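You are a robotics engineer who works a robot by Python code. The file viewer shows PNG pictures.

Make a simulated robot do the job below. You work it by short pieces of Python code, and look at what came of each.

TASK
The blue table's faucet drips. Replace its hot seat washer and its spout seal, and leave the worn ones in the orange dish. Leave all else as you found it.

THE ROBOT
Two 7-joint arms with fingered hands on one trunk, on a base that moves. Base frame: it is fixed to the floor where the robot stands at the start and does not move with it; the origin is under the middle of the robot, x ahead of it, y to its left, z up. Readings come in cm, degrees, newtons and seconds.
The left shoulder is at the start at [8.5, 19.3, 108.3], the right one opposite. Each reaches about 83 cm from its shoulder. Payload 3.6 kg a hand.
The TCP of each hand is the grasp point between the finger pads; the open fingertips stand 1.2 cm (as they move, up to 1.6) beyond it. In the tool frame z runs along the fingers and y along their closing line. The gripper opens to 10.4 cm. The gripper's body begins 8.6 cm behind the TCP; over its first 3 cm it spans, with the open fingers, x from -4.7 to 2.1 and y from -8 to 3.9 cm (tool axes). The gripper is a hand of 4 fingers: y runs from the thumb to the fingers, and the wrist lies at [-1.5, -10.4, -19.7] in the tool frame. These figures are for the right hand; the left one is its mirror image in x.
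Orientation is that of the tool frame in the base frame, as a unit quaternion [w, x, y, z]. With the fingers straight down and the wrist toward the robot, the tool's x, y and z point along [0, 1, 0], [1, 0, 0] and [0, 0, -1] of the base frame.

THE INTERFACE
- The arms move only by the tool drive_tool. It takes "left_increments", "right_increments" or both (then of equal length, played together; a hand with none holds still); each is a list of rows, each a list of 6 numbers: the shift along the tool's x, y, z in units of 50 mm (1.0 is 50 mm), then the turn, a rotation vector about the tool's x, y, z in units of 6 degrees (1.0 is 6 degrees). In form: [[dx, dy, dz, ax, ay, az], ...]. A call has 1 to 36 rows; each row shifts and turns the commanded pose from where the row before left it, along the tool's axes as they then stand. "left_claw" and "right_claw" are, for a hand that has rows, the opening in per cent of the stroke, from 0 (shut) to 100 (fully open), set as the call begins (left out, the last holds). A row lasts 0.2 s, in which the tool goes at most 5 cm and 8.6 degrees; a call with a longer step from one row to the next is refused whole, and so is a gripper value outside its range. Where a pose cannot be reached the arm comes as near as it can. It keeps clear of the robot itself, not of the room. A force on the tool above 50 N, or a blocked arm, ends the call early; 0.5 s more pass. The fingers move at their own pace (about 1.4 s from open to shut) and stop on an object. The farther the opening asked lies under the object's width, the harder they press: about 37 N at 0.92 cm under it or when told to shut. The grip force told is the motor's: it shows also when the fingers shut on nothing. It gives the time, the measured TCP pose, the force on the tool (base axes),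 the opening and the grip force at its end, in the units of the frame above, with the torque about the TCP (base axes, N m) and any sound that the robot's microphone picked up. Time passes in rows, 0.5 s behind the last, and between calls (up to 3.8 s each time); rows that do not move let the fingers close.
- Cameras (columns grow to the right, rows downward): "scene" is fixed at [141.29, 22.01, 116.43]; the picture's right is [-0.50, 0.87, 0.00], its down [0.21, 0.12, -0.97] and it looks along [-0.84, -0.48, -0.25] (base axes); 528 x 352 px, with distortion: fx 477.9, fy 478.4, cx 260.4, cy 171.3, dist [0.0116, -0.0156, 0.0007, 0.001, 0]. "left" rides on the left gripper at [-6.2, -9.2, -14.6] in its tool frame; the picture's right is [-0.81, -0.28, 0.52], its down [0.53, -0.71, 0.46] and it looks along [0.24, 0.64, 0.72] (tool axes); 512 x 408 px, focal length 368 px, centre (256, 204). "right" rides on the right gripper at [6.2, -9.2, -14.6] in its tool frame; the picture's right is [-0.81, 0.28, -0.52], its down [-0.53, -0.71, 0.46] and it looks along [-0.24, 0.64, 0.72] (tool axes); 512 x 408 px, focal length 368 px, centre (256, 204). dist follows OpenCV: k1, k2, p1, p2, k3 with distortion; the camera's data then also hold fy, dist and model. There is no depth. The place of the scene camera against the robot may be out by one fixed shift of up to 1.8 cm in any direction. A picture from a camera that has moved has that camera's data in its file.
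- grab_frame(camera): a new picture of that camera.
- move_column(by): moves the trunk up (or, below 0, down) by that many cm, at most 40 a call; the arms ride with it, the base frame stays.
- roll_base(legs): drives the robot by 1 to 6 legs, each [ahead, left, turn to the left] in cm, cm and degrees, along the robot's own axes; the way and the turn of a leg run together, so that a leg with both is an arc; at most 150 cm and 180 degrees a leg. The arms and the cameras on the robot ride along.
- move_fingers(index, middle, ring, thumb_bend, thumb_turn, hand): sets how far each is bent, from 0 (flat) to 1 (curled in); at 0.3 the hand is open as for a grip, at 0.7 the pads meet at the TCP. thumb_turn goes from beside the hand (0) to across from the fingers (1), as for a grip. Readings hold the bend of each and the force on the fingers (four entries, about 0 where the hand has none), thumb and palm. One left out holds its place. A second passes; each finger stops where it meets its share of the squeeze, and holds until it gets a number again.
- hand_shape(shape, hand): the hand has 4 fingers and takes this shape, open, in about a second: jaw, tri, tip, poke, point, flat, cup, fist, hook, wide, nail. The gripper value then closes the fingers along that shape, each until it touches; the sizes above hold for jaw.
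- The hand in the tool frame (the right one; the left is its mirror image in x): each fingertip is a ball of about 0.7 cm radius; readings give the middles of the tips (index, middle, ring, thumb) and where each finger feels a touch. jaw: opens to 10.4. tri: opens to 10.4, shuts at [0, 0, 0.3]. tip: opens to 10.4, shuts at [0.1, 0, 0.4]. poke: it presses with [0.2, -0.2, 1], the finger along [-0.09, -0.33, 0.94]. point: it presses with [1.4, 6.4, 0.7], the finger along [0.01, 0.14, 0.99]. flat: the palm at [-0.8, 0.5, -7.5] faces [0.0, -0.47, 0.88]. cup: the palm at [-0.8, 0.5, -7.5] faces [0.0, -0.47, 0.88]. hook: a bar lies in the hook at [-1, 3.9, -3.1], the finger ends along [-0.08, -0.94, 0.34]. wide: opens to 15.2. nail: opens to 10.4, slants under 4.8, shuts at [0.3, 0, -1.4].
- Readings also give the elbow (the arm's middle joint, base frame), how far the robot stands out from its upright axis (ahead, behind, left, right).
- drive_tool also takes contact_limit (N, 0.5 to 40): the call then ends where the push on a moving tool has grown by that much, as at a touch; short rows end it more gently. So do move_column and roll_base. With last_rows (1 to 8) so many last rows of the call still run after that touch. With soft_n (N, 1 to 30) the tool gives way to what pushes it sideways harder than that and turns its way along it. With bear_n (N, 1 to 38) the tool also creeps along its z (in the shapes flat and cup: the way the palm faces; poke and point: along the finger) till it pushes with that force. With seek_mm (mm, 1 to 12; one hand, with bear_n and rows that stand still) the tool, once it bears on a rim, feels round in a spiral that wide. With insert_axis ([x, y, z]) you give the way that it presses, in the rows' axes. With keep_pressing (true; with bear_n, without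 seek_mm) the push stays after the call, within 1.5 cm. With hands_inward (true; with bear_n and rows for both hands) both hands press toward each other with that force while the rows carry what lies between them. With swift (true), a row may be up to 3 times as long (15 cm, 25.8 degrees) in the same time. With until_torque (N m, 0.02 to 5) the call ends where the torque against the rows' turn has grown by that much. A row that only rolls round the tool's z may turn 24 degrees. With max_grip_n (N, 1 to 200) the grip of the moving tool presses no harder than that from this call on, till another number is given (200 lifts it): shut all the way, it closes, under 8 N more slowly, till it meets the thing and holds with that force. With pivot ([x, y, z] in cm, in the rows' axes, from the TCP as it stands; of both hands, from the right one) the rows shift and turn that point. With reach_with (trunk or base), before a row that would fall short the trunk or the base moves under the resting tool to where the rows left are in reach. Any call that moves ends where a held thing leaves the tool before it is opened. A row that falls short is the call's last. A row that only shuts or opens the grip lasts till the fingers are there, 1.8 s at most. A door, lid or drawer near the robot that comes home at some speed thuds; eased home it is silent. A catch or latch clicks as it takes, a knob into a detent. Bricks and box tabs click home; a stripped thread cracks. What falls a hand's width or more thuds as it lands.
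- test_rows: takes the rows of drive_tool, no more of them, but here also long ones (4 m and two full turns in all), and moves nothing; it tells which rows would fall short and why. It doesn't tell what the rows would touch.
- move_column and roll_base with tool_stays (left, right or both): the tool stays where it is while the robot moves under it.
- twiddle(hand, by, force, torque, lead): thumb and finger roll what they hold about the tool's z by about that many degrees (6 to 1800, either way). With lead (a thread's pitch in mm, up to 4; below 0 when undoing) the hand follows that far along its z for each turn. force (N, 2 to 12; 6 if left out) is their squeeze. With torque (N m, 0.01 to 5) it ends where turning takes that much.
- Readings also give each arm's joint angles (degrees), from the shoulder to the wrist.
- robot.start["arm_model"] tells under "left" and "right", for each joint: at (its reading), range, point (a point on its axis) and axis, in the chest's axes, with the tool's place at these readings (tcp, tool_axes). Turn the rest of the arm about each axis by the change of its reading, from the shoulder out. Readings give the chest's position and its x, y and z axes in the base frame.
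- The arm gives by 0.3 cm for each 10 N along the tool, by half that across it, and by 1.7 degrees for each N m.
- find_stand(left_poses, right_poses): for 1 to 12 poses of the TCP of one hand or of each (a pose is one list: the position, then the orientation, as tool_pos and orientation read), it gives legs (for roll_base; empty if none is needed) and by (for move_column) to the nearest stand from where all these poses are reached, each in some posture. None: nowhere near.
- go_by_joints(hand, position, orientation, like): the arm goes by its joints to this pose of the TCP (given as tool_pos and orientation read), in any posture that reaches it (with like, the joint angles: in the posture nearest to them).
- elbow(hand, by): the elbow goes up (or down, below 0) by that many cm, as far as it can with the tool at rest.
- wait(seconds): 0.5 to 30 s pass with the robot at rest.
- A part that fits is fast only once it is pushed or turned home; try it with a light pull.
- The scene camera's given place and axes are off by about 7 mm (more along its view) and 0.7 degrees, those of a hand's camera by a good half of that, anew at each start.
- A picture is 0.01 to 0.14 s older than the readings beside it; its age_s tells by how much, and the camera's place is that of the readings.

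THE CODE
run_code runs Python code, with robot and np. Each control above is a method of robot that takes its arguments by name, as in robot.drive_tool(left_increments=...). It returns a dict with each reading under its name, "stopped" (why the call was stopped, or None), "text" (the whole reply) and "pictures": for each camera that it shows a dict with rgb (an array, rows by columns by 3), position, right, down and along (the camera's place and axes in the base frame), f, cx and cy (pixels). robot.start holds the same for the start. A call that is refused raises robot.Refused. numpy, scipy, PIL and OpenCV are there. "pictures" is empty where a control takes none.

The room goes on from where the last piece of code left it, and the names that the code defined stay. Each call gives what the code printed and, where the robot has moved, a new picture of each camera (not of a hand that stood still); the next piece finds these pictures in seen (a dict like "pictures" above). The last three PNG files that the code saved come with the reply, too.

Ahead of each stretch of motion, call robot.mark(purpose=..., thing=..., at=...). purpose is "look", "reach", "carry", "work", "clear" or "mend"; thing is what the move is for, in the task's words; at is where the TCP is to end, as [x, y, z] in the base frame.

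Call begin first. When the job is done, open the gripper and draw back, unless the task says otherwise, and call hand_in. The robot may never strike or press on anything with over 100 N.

Request:
begin()

```text
The code runs in /workdir/runs/start0.
clock: 0.0
left_tool_pos: [52.05, 13.79, 99.01]
left_orientation: [0.0, 0.707, 0.707, 0.0]
left_contact_force: [-0.1, 0.2, 0.6]
left_ft_torque: [0.0, 0.0, 0.02]
left_finger_gap: 10.37
left_grip_force: 0.1
left_shape: jaw
left_bend: [0.3, 0.3, 0.3, 0.3, 0.97]
left_finger forces: [0.0, 0.1, 0.0, 0.0, 0.1, 0.0]
left_fingertips: [[-0.58, 5.82, 0.34], [1.09, 5.99, 0.43], [2.79, 6.02, -0.01], [0.04, -5.88, 0.26]]
left_joint angles: [100.0, 34.7, -38.4, 120.1, 50.0, -115.2, 53.5]
left_elbow: [33.53, 35.41, 100.06]
right_tool_pos: [43.16, -32.07, 101.12]
right_orientation: [0.0, 0.707, 0.707, 0.0]
right_contact_force: [0.3, 0.4, -0.7]
right_ft_torque: [0.02, 0.01, -0.05]
right_finger_gap: 10.37
right_grip_force: 0.0
right_shape: jaw
right_bend: [0.3, 0.3, 0.3, 0.3, 0.97]
right_finger forces: [0.1, 0.0, 0.0, 0.1, 0.0, 0.1]
right_fingertips: [[0.59, 5.85, 0.32], [-1.1, 5.88, 0.4], [-2.84, 5.9, -0.07], [-0.04, -5.85, 0.22]]
right_joint angles: [48.9, 125.1, -7.7, 129.7, 99.1, -45.5, 40.5]
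right_elbow: [6.45, -44.84, 126.04]
trunk travel left (down, up): [-31.3, 22.3]
robot x, y, heading: [0.38, -0.08, 0.1]
stands out: [59.7, 28.2, 43.1, 52.8]
chest position: [6.83, 0.11, 109.27]
chest axes: [[0.833, 0.0, -0.5533], [0.0, 1.0, 0.0], [0.5533, 0.0, 0.833]]
at 0 s; pictures: scene, right, left
```

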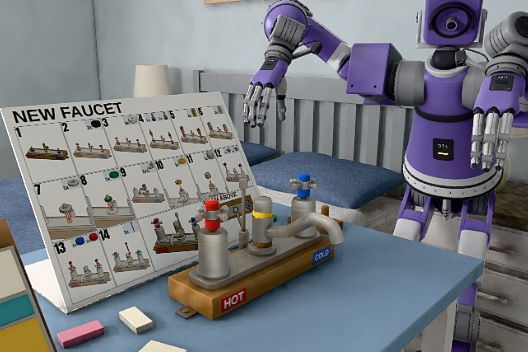

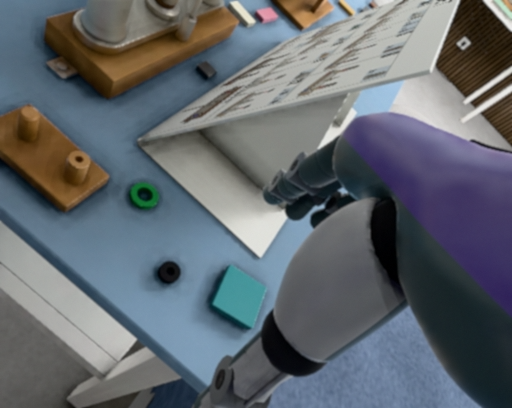

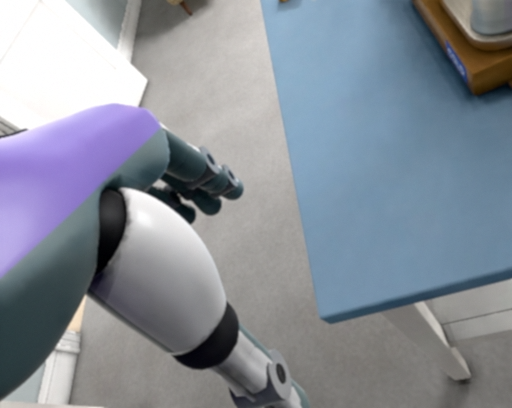

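```python
import numpy as np, cv2, os, json
from PIL import Image
print(robot.start.keys())
for k,v in robot.start['pictures'].items():
    print(k,{a:(b if a!='rgb' else b.shape) for a,b in v.items()})
print(robot.start['arm_model'])
print(os.listdir('.'))
def up(img,box,s,name):
    im=Image.fromarray(img).crop(box)
    im=im.resize((int(im.width*s),int(im.height*s)),Image.BICUBIC); im.save(name)
sc=robot.start['pictures']['scene']['rgb']
up(sc,(0,80,280,330),5,'a.png')
up(sc,(150,160,370,340),6,'b.png')
up(robot.start['pictures']['right']['rgb'],(0,0,512,408),2.5,'c.png')
print([m for m in dir(robot) if not m.startswith('_')])
```

```text
dict_keys(['stopped', 'text', 'clock', 'left_tool_pos', 'left_orientation', 'left_contact_force', 'left_ft_torque', 'left_finger_gap', 'left_grip_force', 'left_shape', 'left_bend', 'left_finger forces', 'left_fingertips', 'left_joint angles', 'left_elbow', 'right_tool_pos', 'right_orientation', 'right_contact_force', 'right_ft_torque', 'right_finger_gap', 'right_grip_force', 'right_shape', 'right_bend', 'right_finger forces', 'right_fingertips', 'right_joint angles', 'right_elbow', 'trunk travel left (down, up)', 'robot x, y, heading', 'stands out', 'chest position', 'chest axes', 'pictures', 'arm_model'])
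scene {'position': array([141.29,  22.01, 116.43]), 'right': array([-0.4989,  0.8666,  0.    ]), 'down': array([ 0.2126,  0.1224, -0.9694]), 'along': array([-0.8402, -0.4837, -0.2453]), 'f': 477.9, 'cx': 260.4, 'cy': 171.3, 'fy': 478.4, 'dist': array([ 0.0116, -0.0156,  0.0007,  0.001 ,  0.    ]), 'model': 'radial', 'age_s': 0.108, 'rgb': (352, 528, 3)}
right {'position': array([ 33.92, -26.07, 115.74]), 'right': array([ 0.2749, -0.8106,  0.5172]), 'down': array([-0.7145, -0.5322, -0.4543]), 'along': array([ 0.6434, -0.2448, -0.7254]), 'f': 367.5, 'cx': 256.0, 'cy': 204.0, 'age_s': 0.044, 'rgb': (408, 512, 3)}
left {'position': array([ 42.9 ,   7.57, 113.67]), 'right': array([-0.2752, -0.8113, -0.5158]), 'down': array([-0.7127,  0.5323, -0.4569]), 'along': array([ 0.6453,  0.2419, -0.7246]), 'f': 367.5, 'cx': 256.0, 'cy': 204.0, 'age_s': 0.046, 'rgb': (408, 512, 3)}
{'left': {'at': [99.96, 34.72, -38.39, 120.11, 50.03, -115.17, 53.47], 'range': [[-66.0, 170.0], [-23.0, 147.0], [-147.0, 147.0], [2.0, 144.0], [-164.0, 164.0], [-115.0, 115.0], [-172.0, 172.0]], 'point': [[2.0, 12.46, 0.0], [2.0, 19.26, 0.0], [9.58, 24.59, 1.33], [27.88, 35.54, 6.87], [28.19, 29.53, 14.43], [23.84, 15.29, 27.15], [29.02, 15.29, 25.32]], 'axis': [[0.0, -1.0, 0.0], [-0.173, 0.0, 0.9849], [-0.8095, -0.5696, -0.1422], [0.5471, -0.6442, -0.5344], [0.222, 0.7273, -0.6494], [-0.267, -0.5952, -0.7579], [-0.9432, -0.0001, 0.3323]], 'slides': [False, False, False, False, False, False, False], 'tcp': [43.45, 13.79, 16.49], 'tool_axes': [[0.0, 1.0, 0.0], [0.833, 0.0, 0.5532], [0.5532, 0.0001, -0.833]]}, 'right': {'at': [48.93, 125.1, -7.65, 129.68, 99.12, -45.52, 40.5], 'range': [[-66.0, 170.0], [-23.0, 147.0], [-147.0, 147.0], [2.0, 144.0], [-164.0, 164.0], [-115.0, 115.0], [-172.0, 172.0]], 'point': [[2.0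, -12.46, 0.0], [2.0, -19.26, 0.0], [-2.06, -26.92, 3.54], [-9.39, -45.01, 13.76], [-1.24, -42.72, 18.43], [15.23, -33.64, 23.89], [20.42, -33.64, 22.06]], 'axis': [[0.0, -1.0, 0.0], [-0.657, 0.0, -0.7539], [-0.4335, -0.8182, 0.3777], [-0.5239, 0.5699, 0.6331], [0.8411, 0.4635, 0.2788], [0.2159, -0.7603, 0.6126], [0.9432, 0.0001, -0.3323]], 'slides': [False, False, False, False, False, False, False], 'tcp': [34.84, -32.14, 13.24], 'tool_axes': [[-0.0001, 1.0, 0.0], [0.833, 0.0001, 0.5533], [0.5533, 0.0, -0.833]]}}
['now.json', '.link', '.new', '.mark', '.shown', 'printed.txt', 'pics']
['Refused', 'start']
at 0 s; pictures: a.png, b.png, c.png
```

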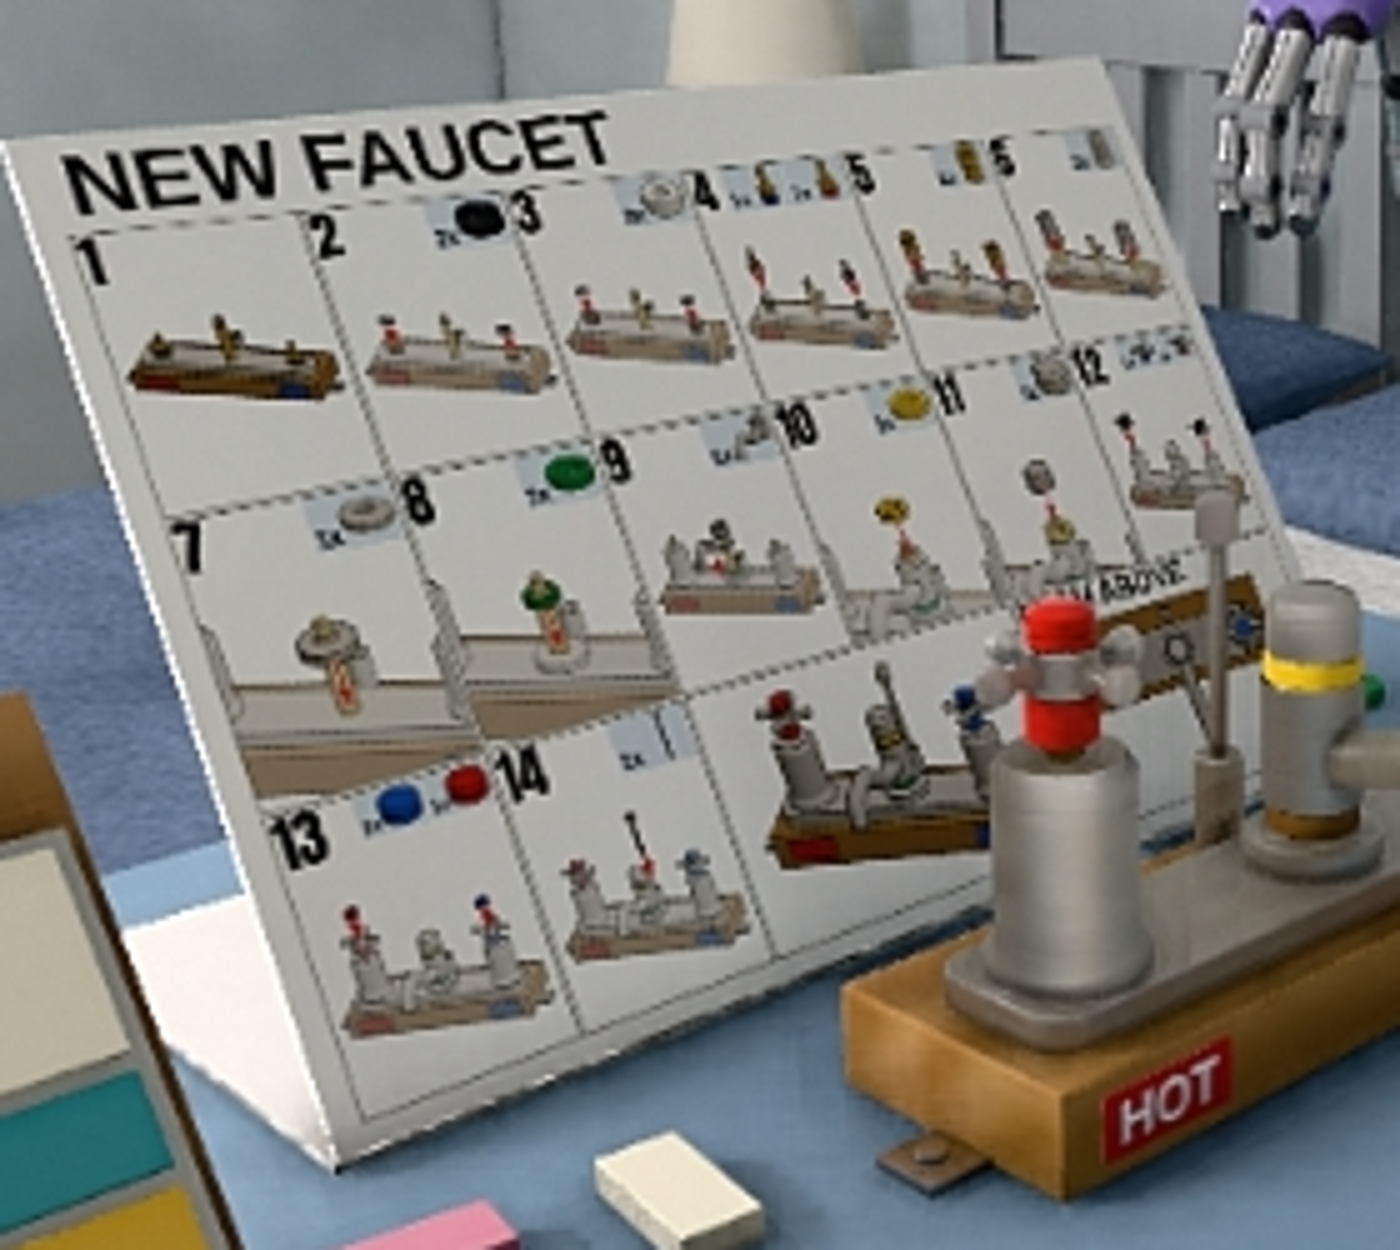

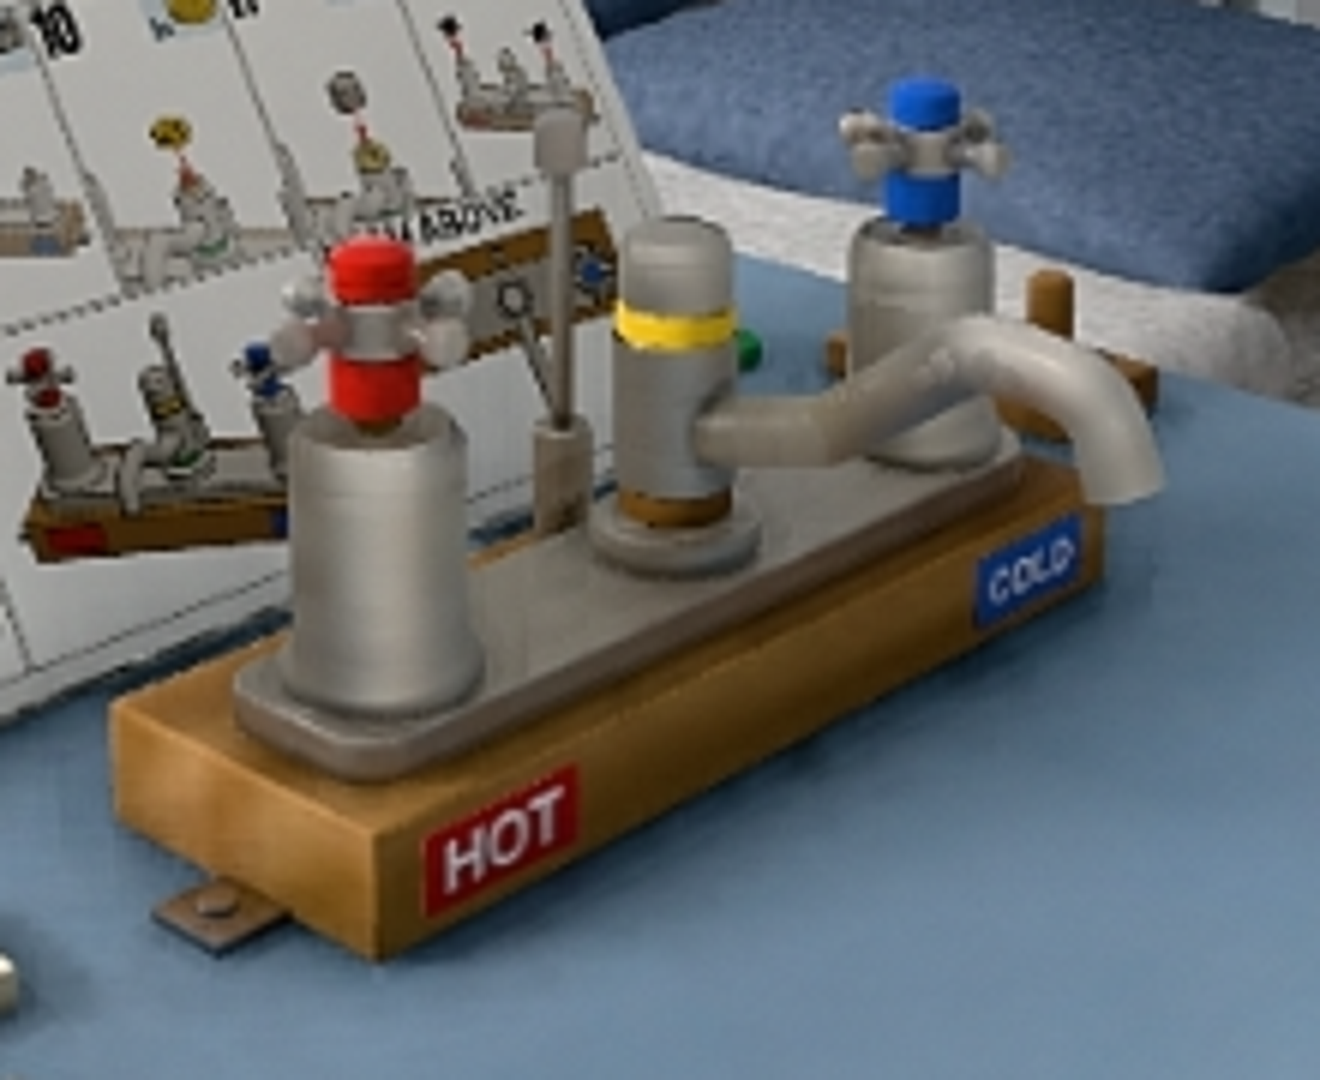

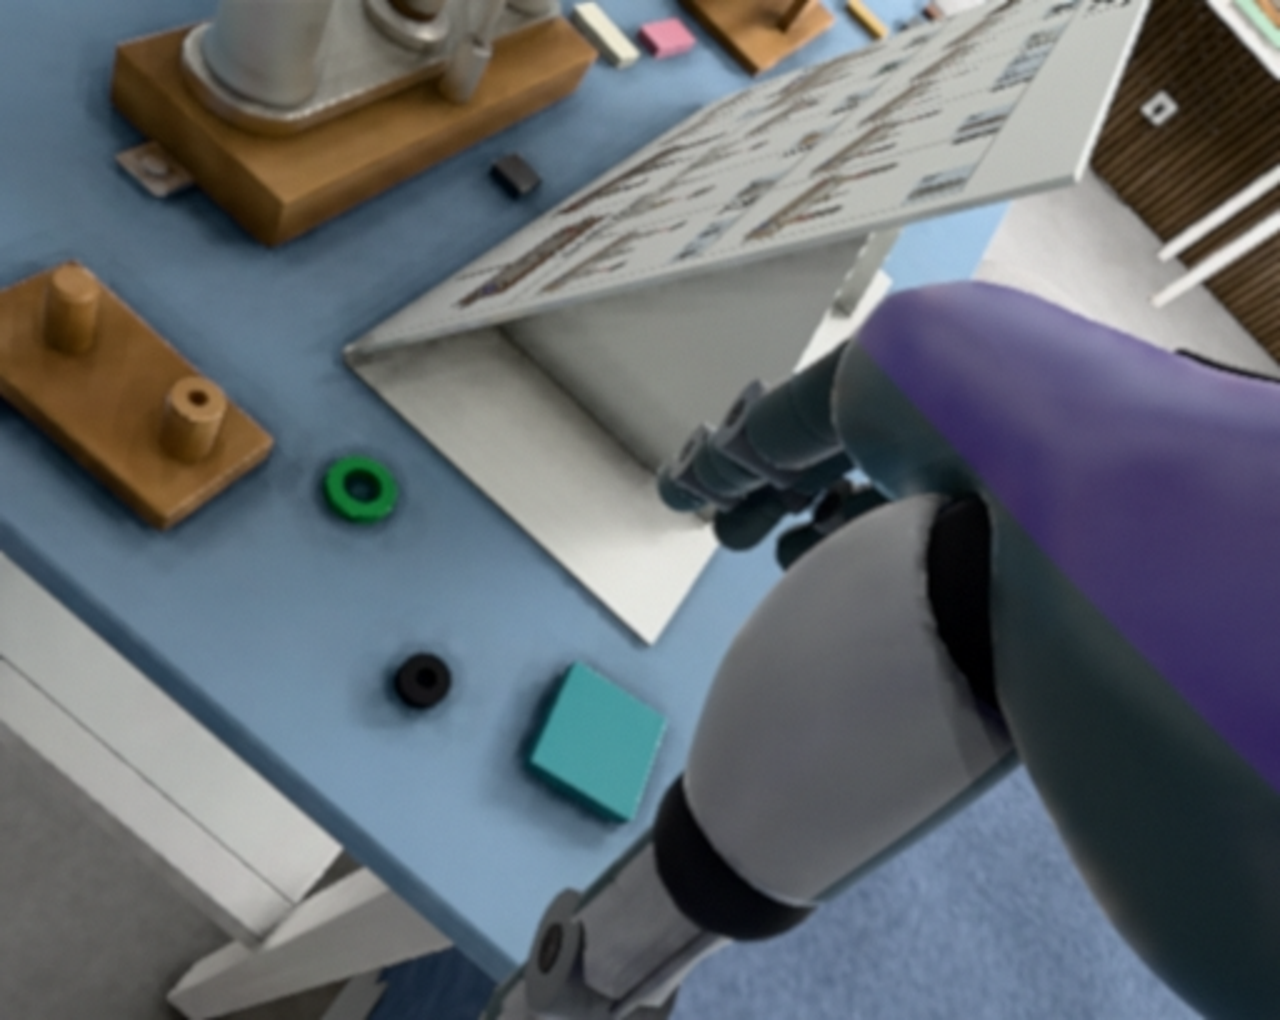

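```python
from scipy.spatial.transform import Rotation as Rot
np.set_printoptions(precision=2,suppress=True)
def ray(p,u,v):
    fx=p['f']; fy=p.get('fy',fx)
    if 'dist' in p:
        K=np.array([[fx,0,p['cx']],[0,fy,p['cy']],[0,0,1]])
        x,y=cv2.undistortPoints(np.array([[[u,v]]],float),K,np.array(p['dist']))[0,0]
    else:
        x=(u-p['cx'])/fx; y=(v-p['cy'])/fy
    d=np.array(p['along'])+x*np.array(p['right'])+y*np.array(p['down'])
    return np.array(p['position'],float),d/np.linalg.norm(d)
def onz(p,u,v,z):
    o,d=ray(p,u,v); return o+d*(z-o[2])/d[2]
def proj(p,X):
    X=np.atleast_2d(X)-np.array(p['position'])
    c=np.stack([X@p['right'],X@p['down'],X@p['along']],1)
    fx=p['f']; fy=p.get('fy',fx)
    if 'dist' in p:
        K=np.array([[fx,0,p['cx']],[0,fy,p['cy']],[0,0,1]])
        r=cv2.projectPoints(c,np.zeros(3),np.zeros(3),K,np.array(p['dist']))[0][:,0]
    else:
        r=np.stack([p['cx']+fx*c[:,0]/c[:,2],p['cy']+fy*c[:,1]/c[:,2]],1)
    return r[0] if len(r)==1 else r
def tri(*obs):
    A=np.zeros((3,3));b=np.zeros(3);rs=[]
    for p,u,v in obs:
        o,d=ray(p,u,v);M=np.eye(3)-np.outer(d,d);A+=M;b+=M@o;rs.append((o,d))
    X=np.linalg.solve(A,b)
    return X,[round(float(np.linalg.norm(np.cross(X-o,d))),2) for o,d in rs]
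S0=robot.start['pictures']['scene'];R0=robot.start['pictures']['right'];L0=robot.start['pictures']['left']
print('table corner',tri((S0,484,260),(L0,320,317)))
print('board corner cold front top',tri((S0,333.5,243),(R0,45,36),(L0,474,79)))
print('board hot rear bottom',tri((S0,169,297),(R0,231,36)))
print('green',tri((S0,274,218),(R0,144,195)))
print('peg top',tri((S0,325,206),(R0,29,112)))
print('cream',tri((S0,135,316),(R0,242,13)))
print('pink',tri((S0,80,332),(R0,267,14)))
up(L0['rgb'],(256,0,512,200),5,'a.png')
up(R0['rgb'],(0,0,400,130),4,'b.png')
fr=[robot.grab_frame(camera='scene') for i in range(6)]
print(fr[0].keys())
ims=[f['pictures']['scene']['rgb'].astype(float) for f in fr]
print(np.abs(ims[0]-ims[1]).mean())
av=np.mean(ims,0).astype(np.uint8)
up(av,(0,0,528,352),3,'c.png')
```

```text
table corner (array([55.74, 16.93, 81.21]), [0.36, 0.36])
board corner cold front top (array([67.02, -6.71, 83.4 ]), [0.72, 0.89, 0.73])
board hot rear bottom (array([ 92.56, -22.29,  81.24]), [0.59, 0.59])
green (array([ 55.97, -24.7 ,  81.72]), [0.87, 0.87])
peg top (array([ 54.8 , -13.13,  85.74]), [0.42, 0.42])
cream (array([ 99.9 , -21.65,  82.02]), [0.38, 0.38])
pink (array([105.94, -25.32,  81.88]), [0.45, 0.45])
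dict_keys(['stopped', 'text', 'taken', 'pictures'])
0.82057076446281
at 0 s; pictures: a.png, b.png, c.png
```

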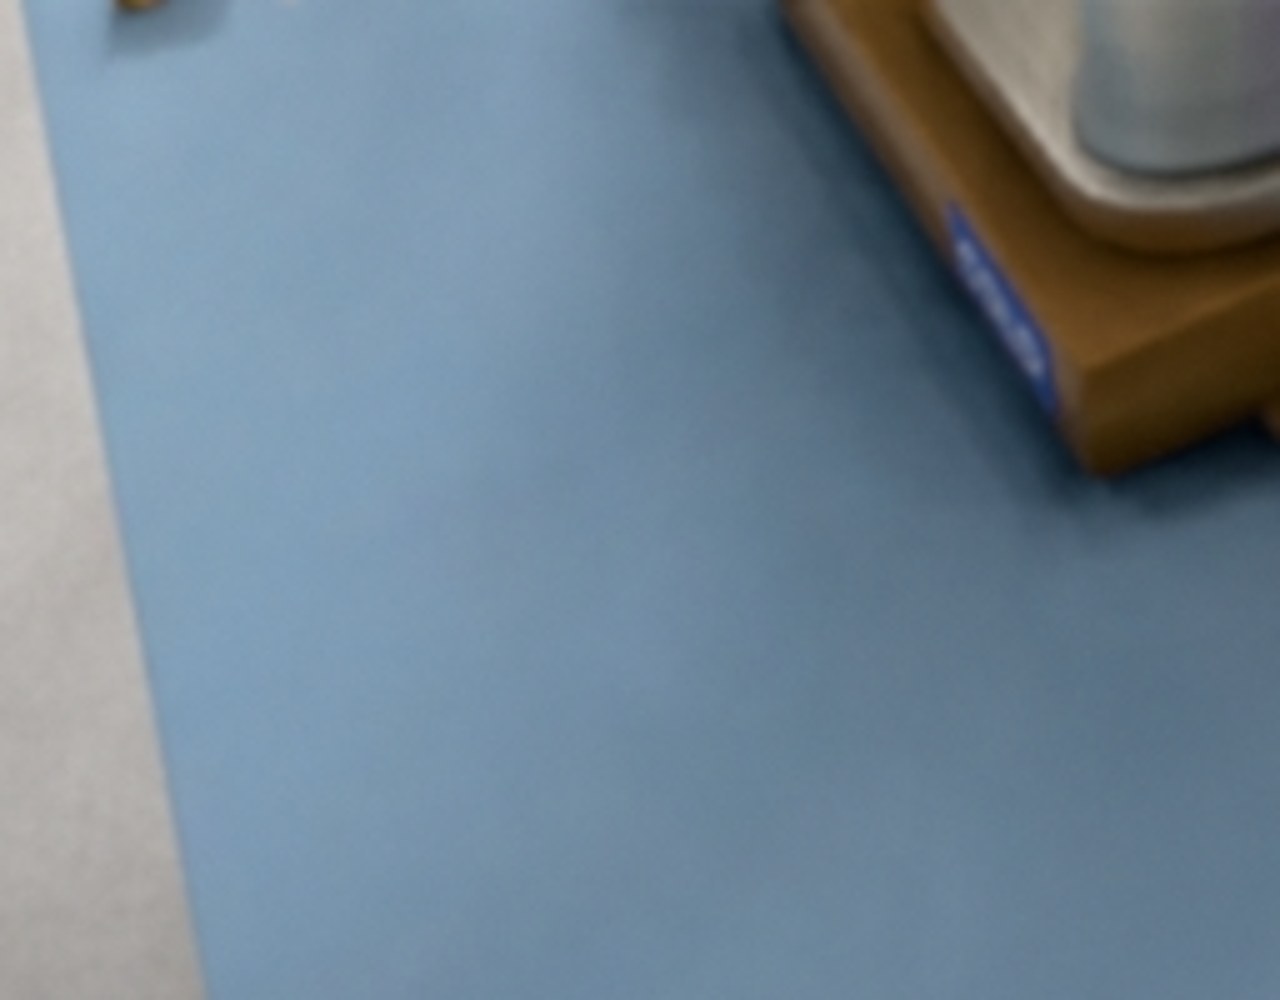

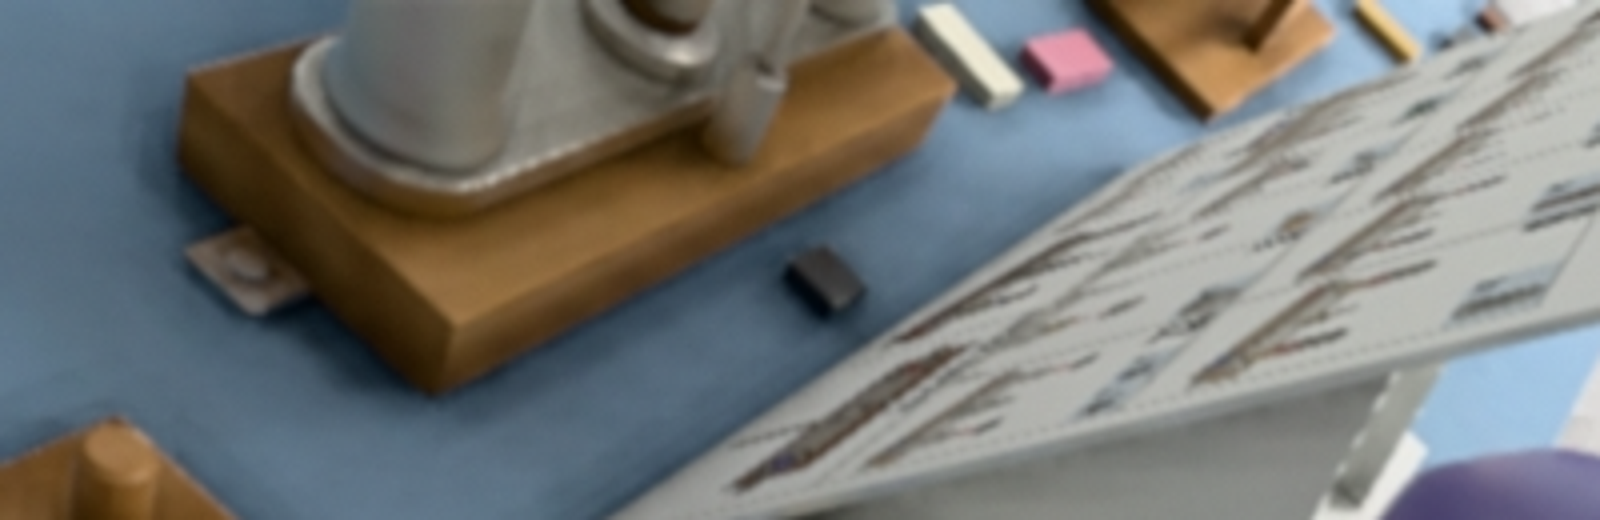

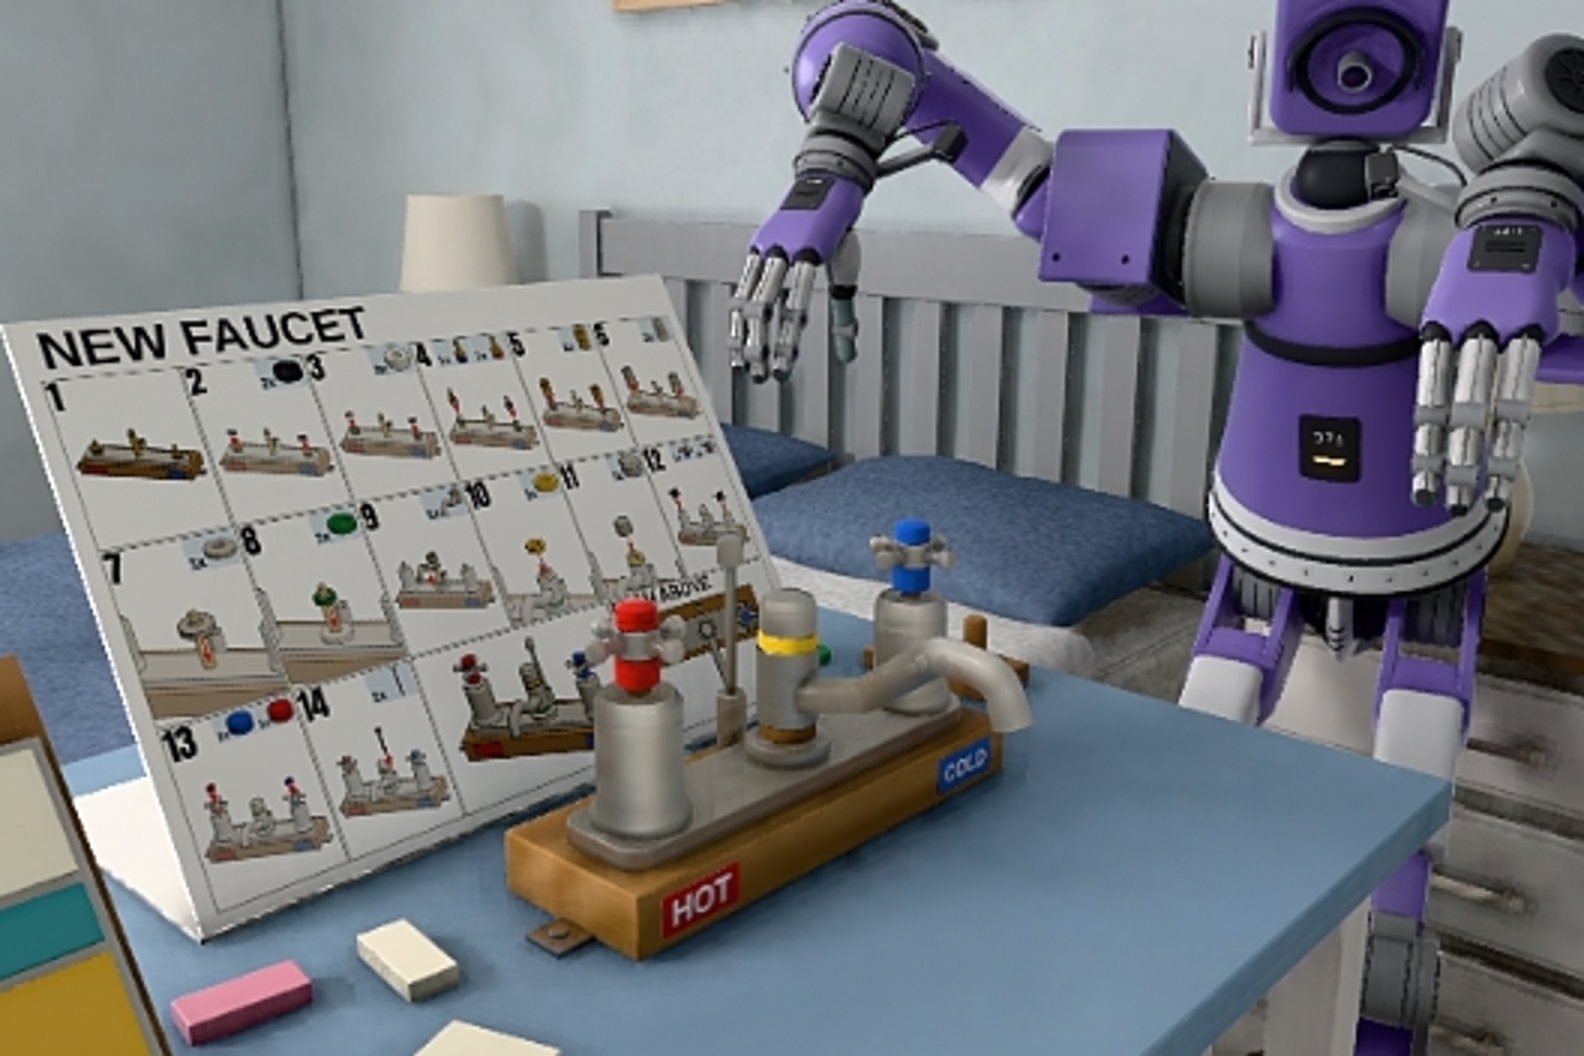

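```python
def topview(p,z,x0,x1,y0,y1,s):
    # picture: up = +x, left = +y
    H=int((x1-x0)*s);W=int((y1-y0)*s)
    xs=x1-(np.arange(H)+.5)/s; ys=y1-(np.arange(W)+.5)/s
    X=np.stack([np.repeat(xs,W),np.tile(ys,H),np.full(H*W,z)],1)
    c=X-p['position']; dep=c@p['along']
    uv=np.stack([p['cx']+p['f']*(c@p['right'])/dep,p['cy']+p.get('fy',p['f'])*(c@p['down'])/dep],1)
    uv[dep<1]=-10
    m=uv.reshape(H,W,2).astype(np.float32)
    return cv2.remap(p['rgb'],m[...,0],m[...,1],cv2.INTER_CUBIC)
def grid(im,x0,x1,y0,y1,s,st=10):
    im=im.copy()
    for x in range(int(np.ceil(x0/st)*st),int(x1)+1,st):
        r=int((x1-x)*s);cv2.line(im,(0,r),(im.shape[1],r),(255,255,0),1);cv2.putText(im,str(x),(2,r-2),0,.45,(255,255,0),1)
    for y in range(int(np.ceil(y0/st)*st),int(y1)+1,st):
        c=int((y1-y)*s);cv2.line(im,(c,0),(c,im.shape[0]),(255,255,0),1);cv2.putText(im,str(y),(c+2,12),0,.45,(255,255,0),1)
    return im
B=(30,150,-70,40,7)
ims=[grid(topview(p,80.7,*B),*B) for p in (L0,R0,S0)]
Image.fromarray(np.hstack(ims[:2])).save('a.png');Image.fromarray(ims[2]).save('b.png')
# sheet
av=np.mean([robot.grab_frame(camera='scene')['pictures']['scene']['rgb'].astype(float) for i in range(8)],0).astype(np.uint8)
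src=np.float32([[0,108],[220,91.5],[274,227],[67.5,313]])
M=cv2.getPerspectiveTransform(src,np.float32([[0,0],[1600,0],[1600,1100],[0,1100]]))
Image.fromarray(cv2.warpPerspective(av,M,(1600,1100),flags=cv2.INTER_LANCZOS4)).save('c.png')
for n,(u,v) in dict(hotfront=(213,319),hotrear=(169,296),coldfront=(333.5,257),sheet=(67.5,313),edge=(380,351),corner=(484,260)).items(): print(n,onz(S0,u,v,81))
```

```text
hotfront [ 94.07 -12.62  81.  ]
hotrear [ 92.2  -21.95  81.  ]
coldfront [66.97 -5.87 81.  ]
sheet [102.91 -31.09  81.  ]
edge [89.74  9.09 81.  ]
corner [54.99 17.24 81.  ]
at 0 s; pictures: a.png, b.png, c.png
```

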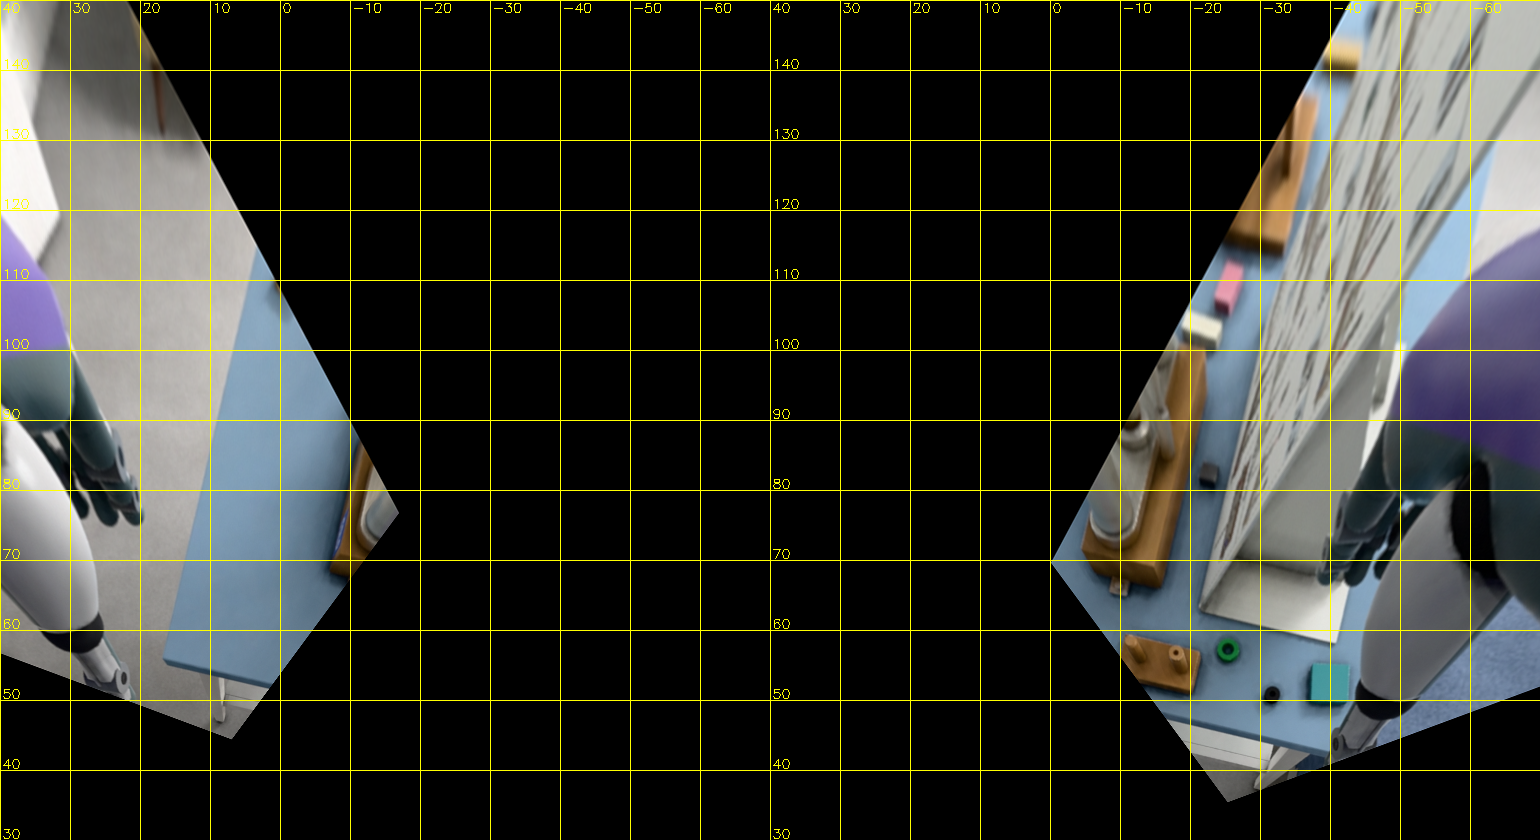

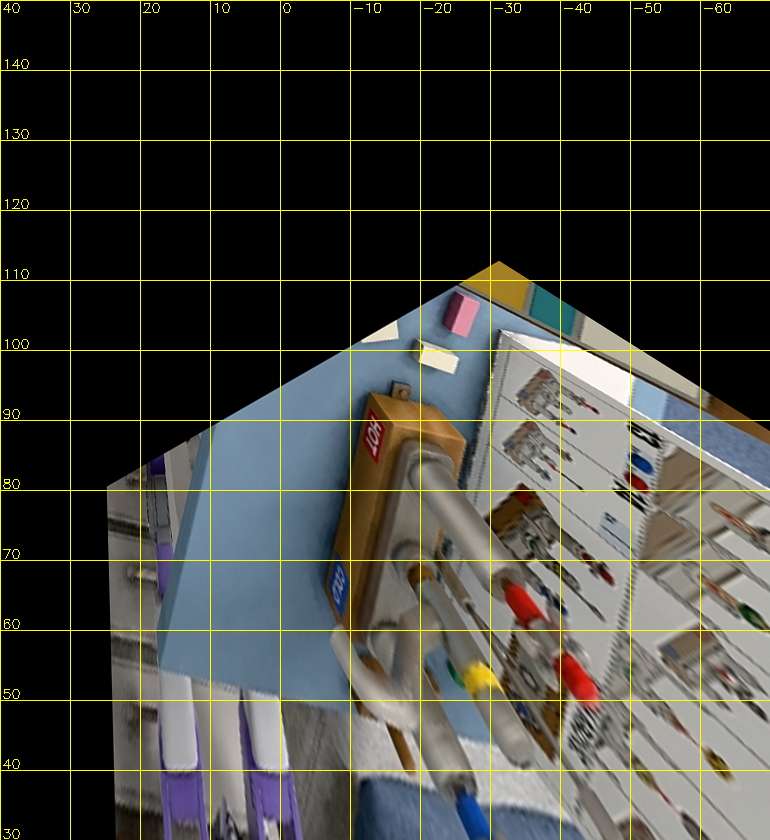

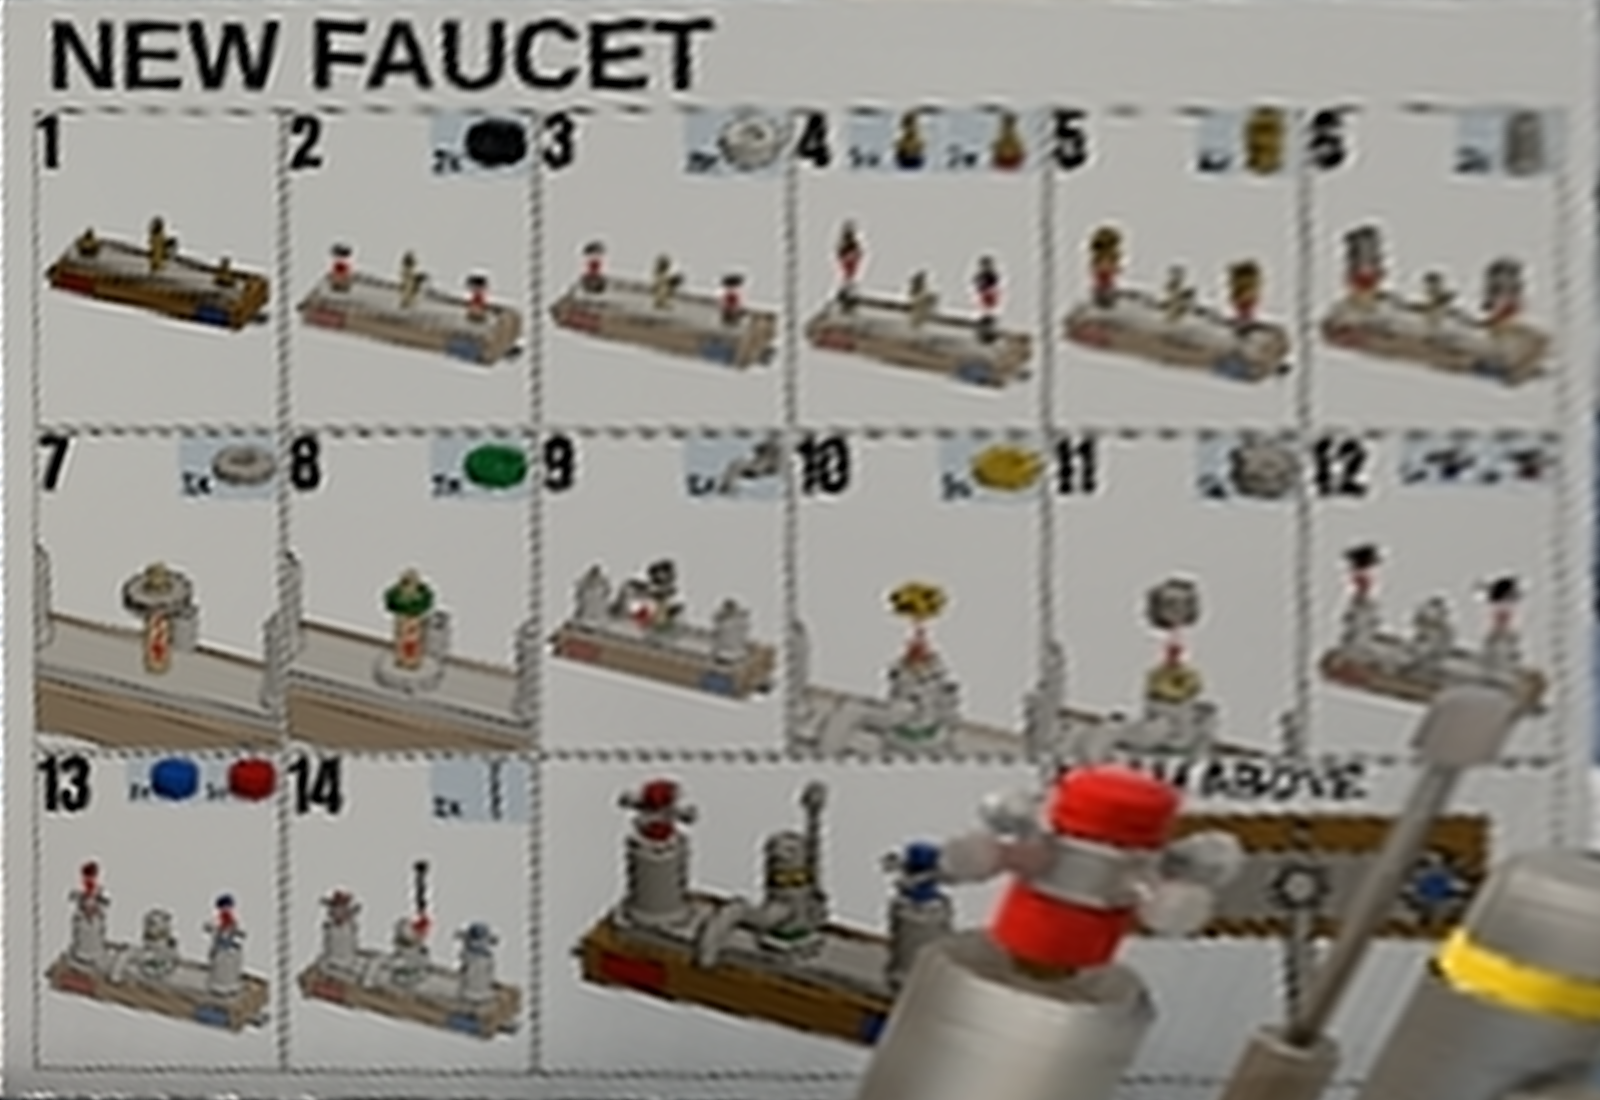

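```python
B=(-20,320,-80,200,3)
ims=[grid(topview(p,0,*B),*B,st=20) for p in (L0,R0)]
Image.fromarray(np.hstack(ims)).save('a.png')
up(L0['rgb'],(0,0,512,408),2.5,'b.png')
for n,(u,v) in dict(leg=(467,379),cab=(130,118),cab2=(147,82),wall=(132,60),leg2=(190,14),wall2=(60,400),).items(): print(n,onz(L0,u,v,0))
print('hot base',onz(S0,214,274,84.8),'centre',onz(S0,262,250,84.8),'cold',onz(S0,304,233,84.8))
def vert(p,u,v,xy):
    o,d=ray(p,u,v); t=(np.array(xy)-o[:2])@d[:2]/(d[:2]@d[:2]); return o+t*d
hot=onz(S0,214,274,84.8)[:2]; cen=onz(S0,262,250,84.8)[:2]
for v in (201,210,219,230,232): print(v,vert(S0,212,v,hot))
for v in (198,211,216,243,247): print(v,vert(S0,262,v,cen))
print(robot.test_rows(right_increments=[[0,1,0,0,0,0]])['text'])
```

```text
leg [56.48 10.28  0.  ]
cab [276.63 109.55   0.  ]
cab2 [303.71  90.35   0.  ]
wall [354.18 101.52   0.  ]
leg2 [348.28  39.85   0.  ]
wall2 [110.46 164.74   0.  ]
hot base [ 89.22 -15.79  84.8 ] centre [ 78.22 -14.    84.8 ] cold [ 67.96 -11.22  84.8 ]
201 [ 89.23 -15.8   95.95]
210 [ 89.24 -15.83  94.62]
219 [ 89.26 -15.85  93.28]
230 [ 89.29 -15.89  91.63]
232 [ 89.29 -15.89  91.32]
198 [ 78.22 -14.    93.68]
211 [ 78.22 -14.    91.51]
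216 [ 78.22 -14.    90.66]
243 [ 78.22 -14.    86.02]
247 [ 78.22 -14.    85.33]
every row is in reach
right fingertips at the last pose, as now bent (base frame): [[53.9, -31.5, 100.8], [54.0, -33.2, 100.7], [54.0, -34.9, 101.1], [42.2, -32.1, 100.9]]
at 0 s; pictures: scene, a.png, b.png
```

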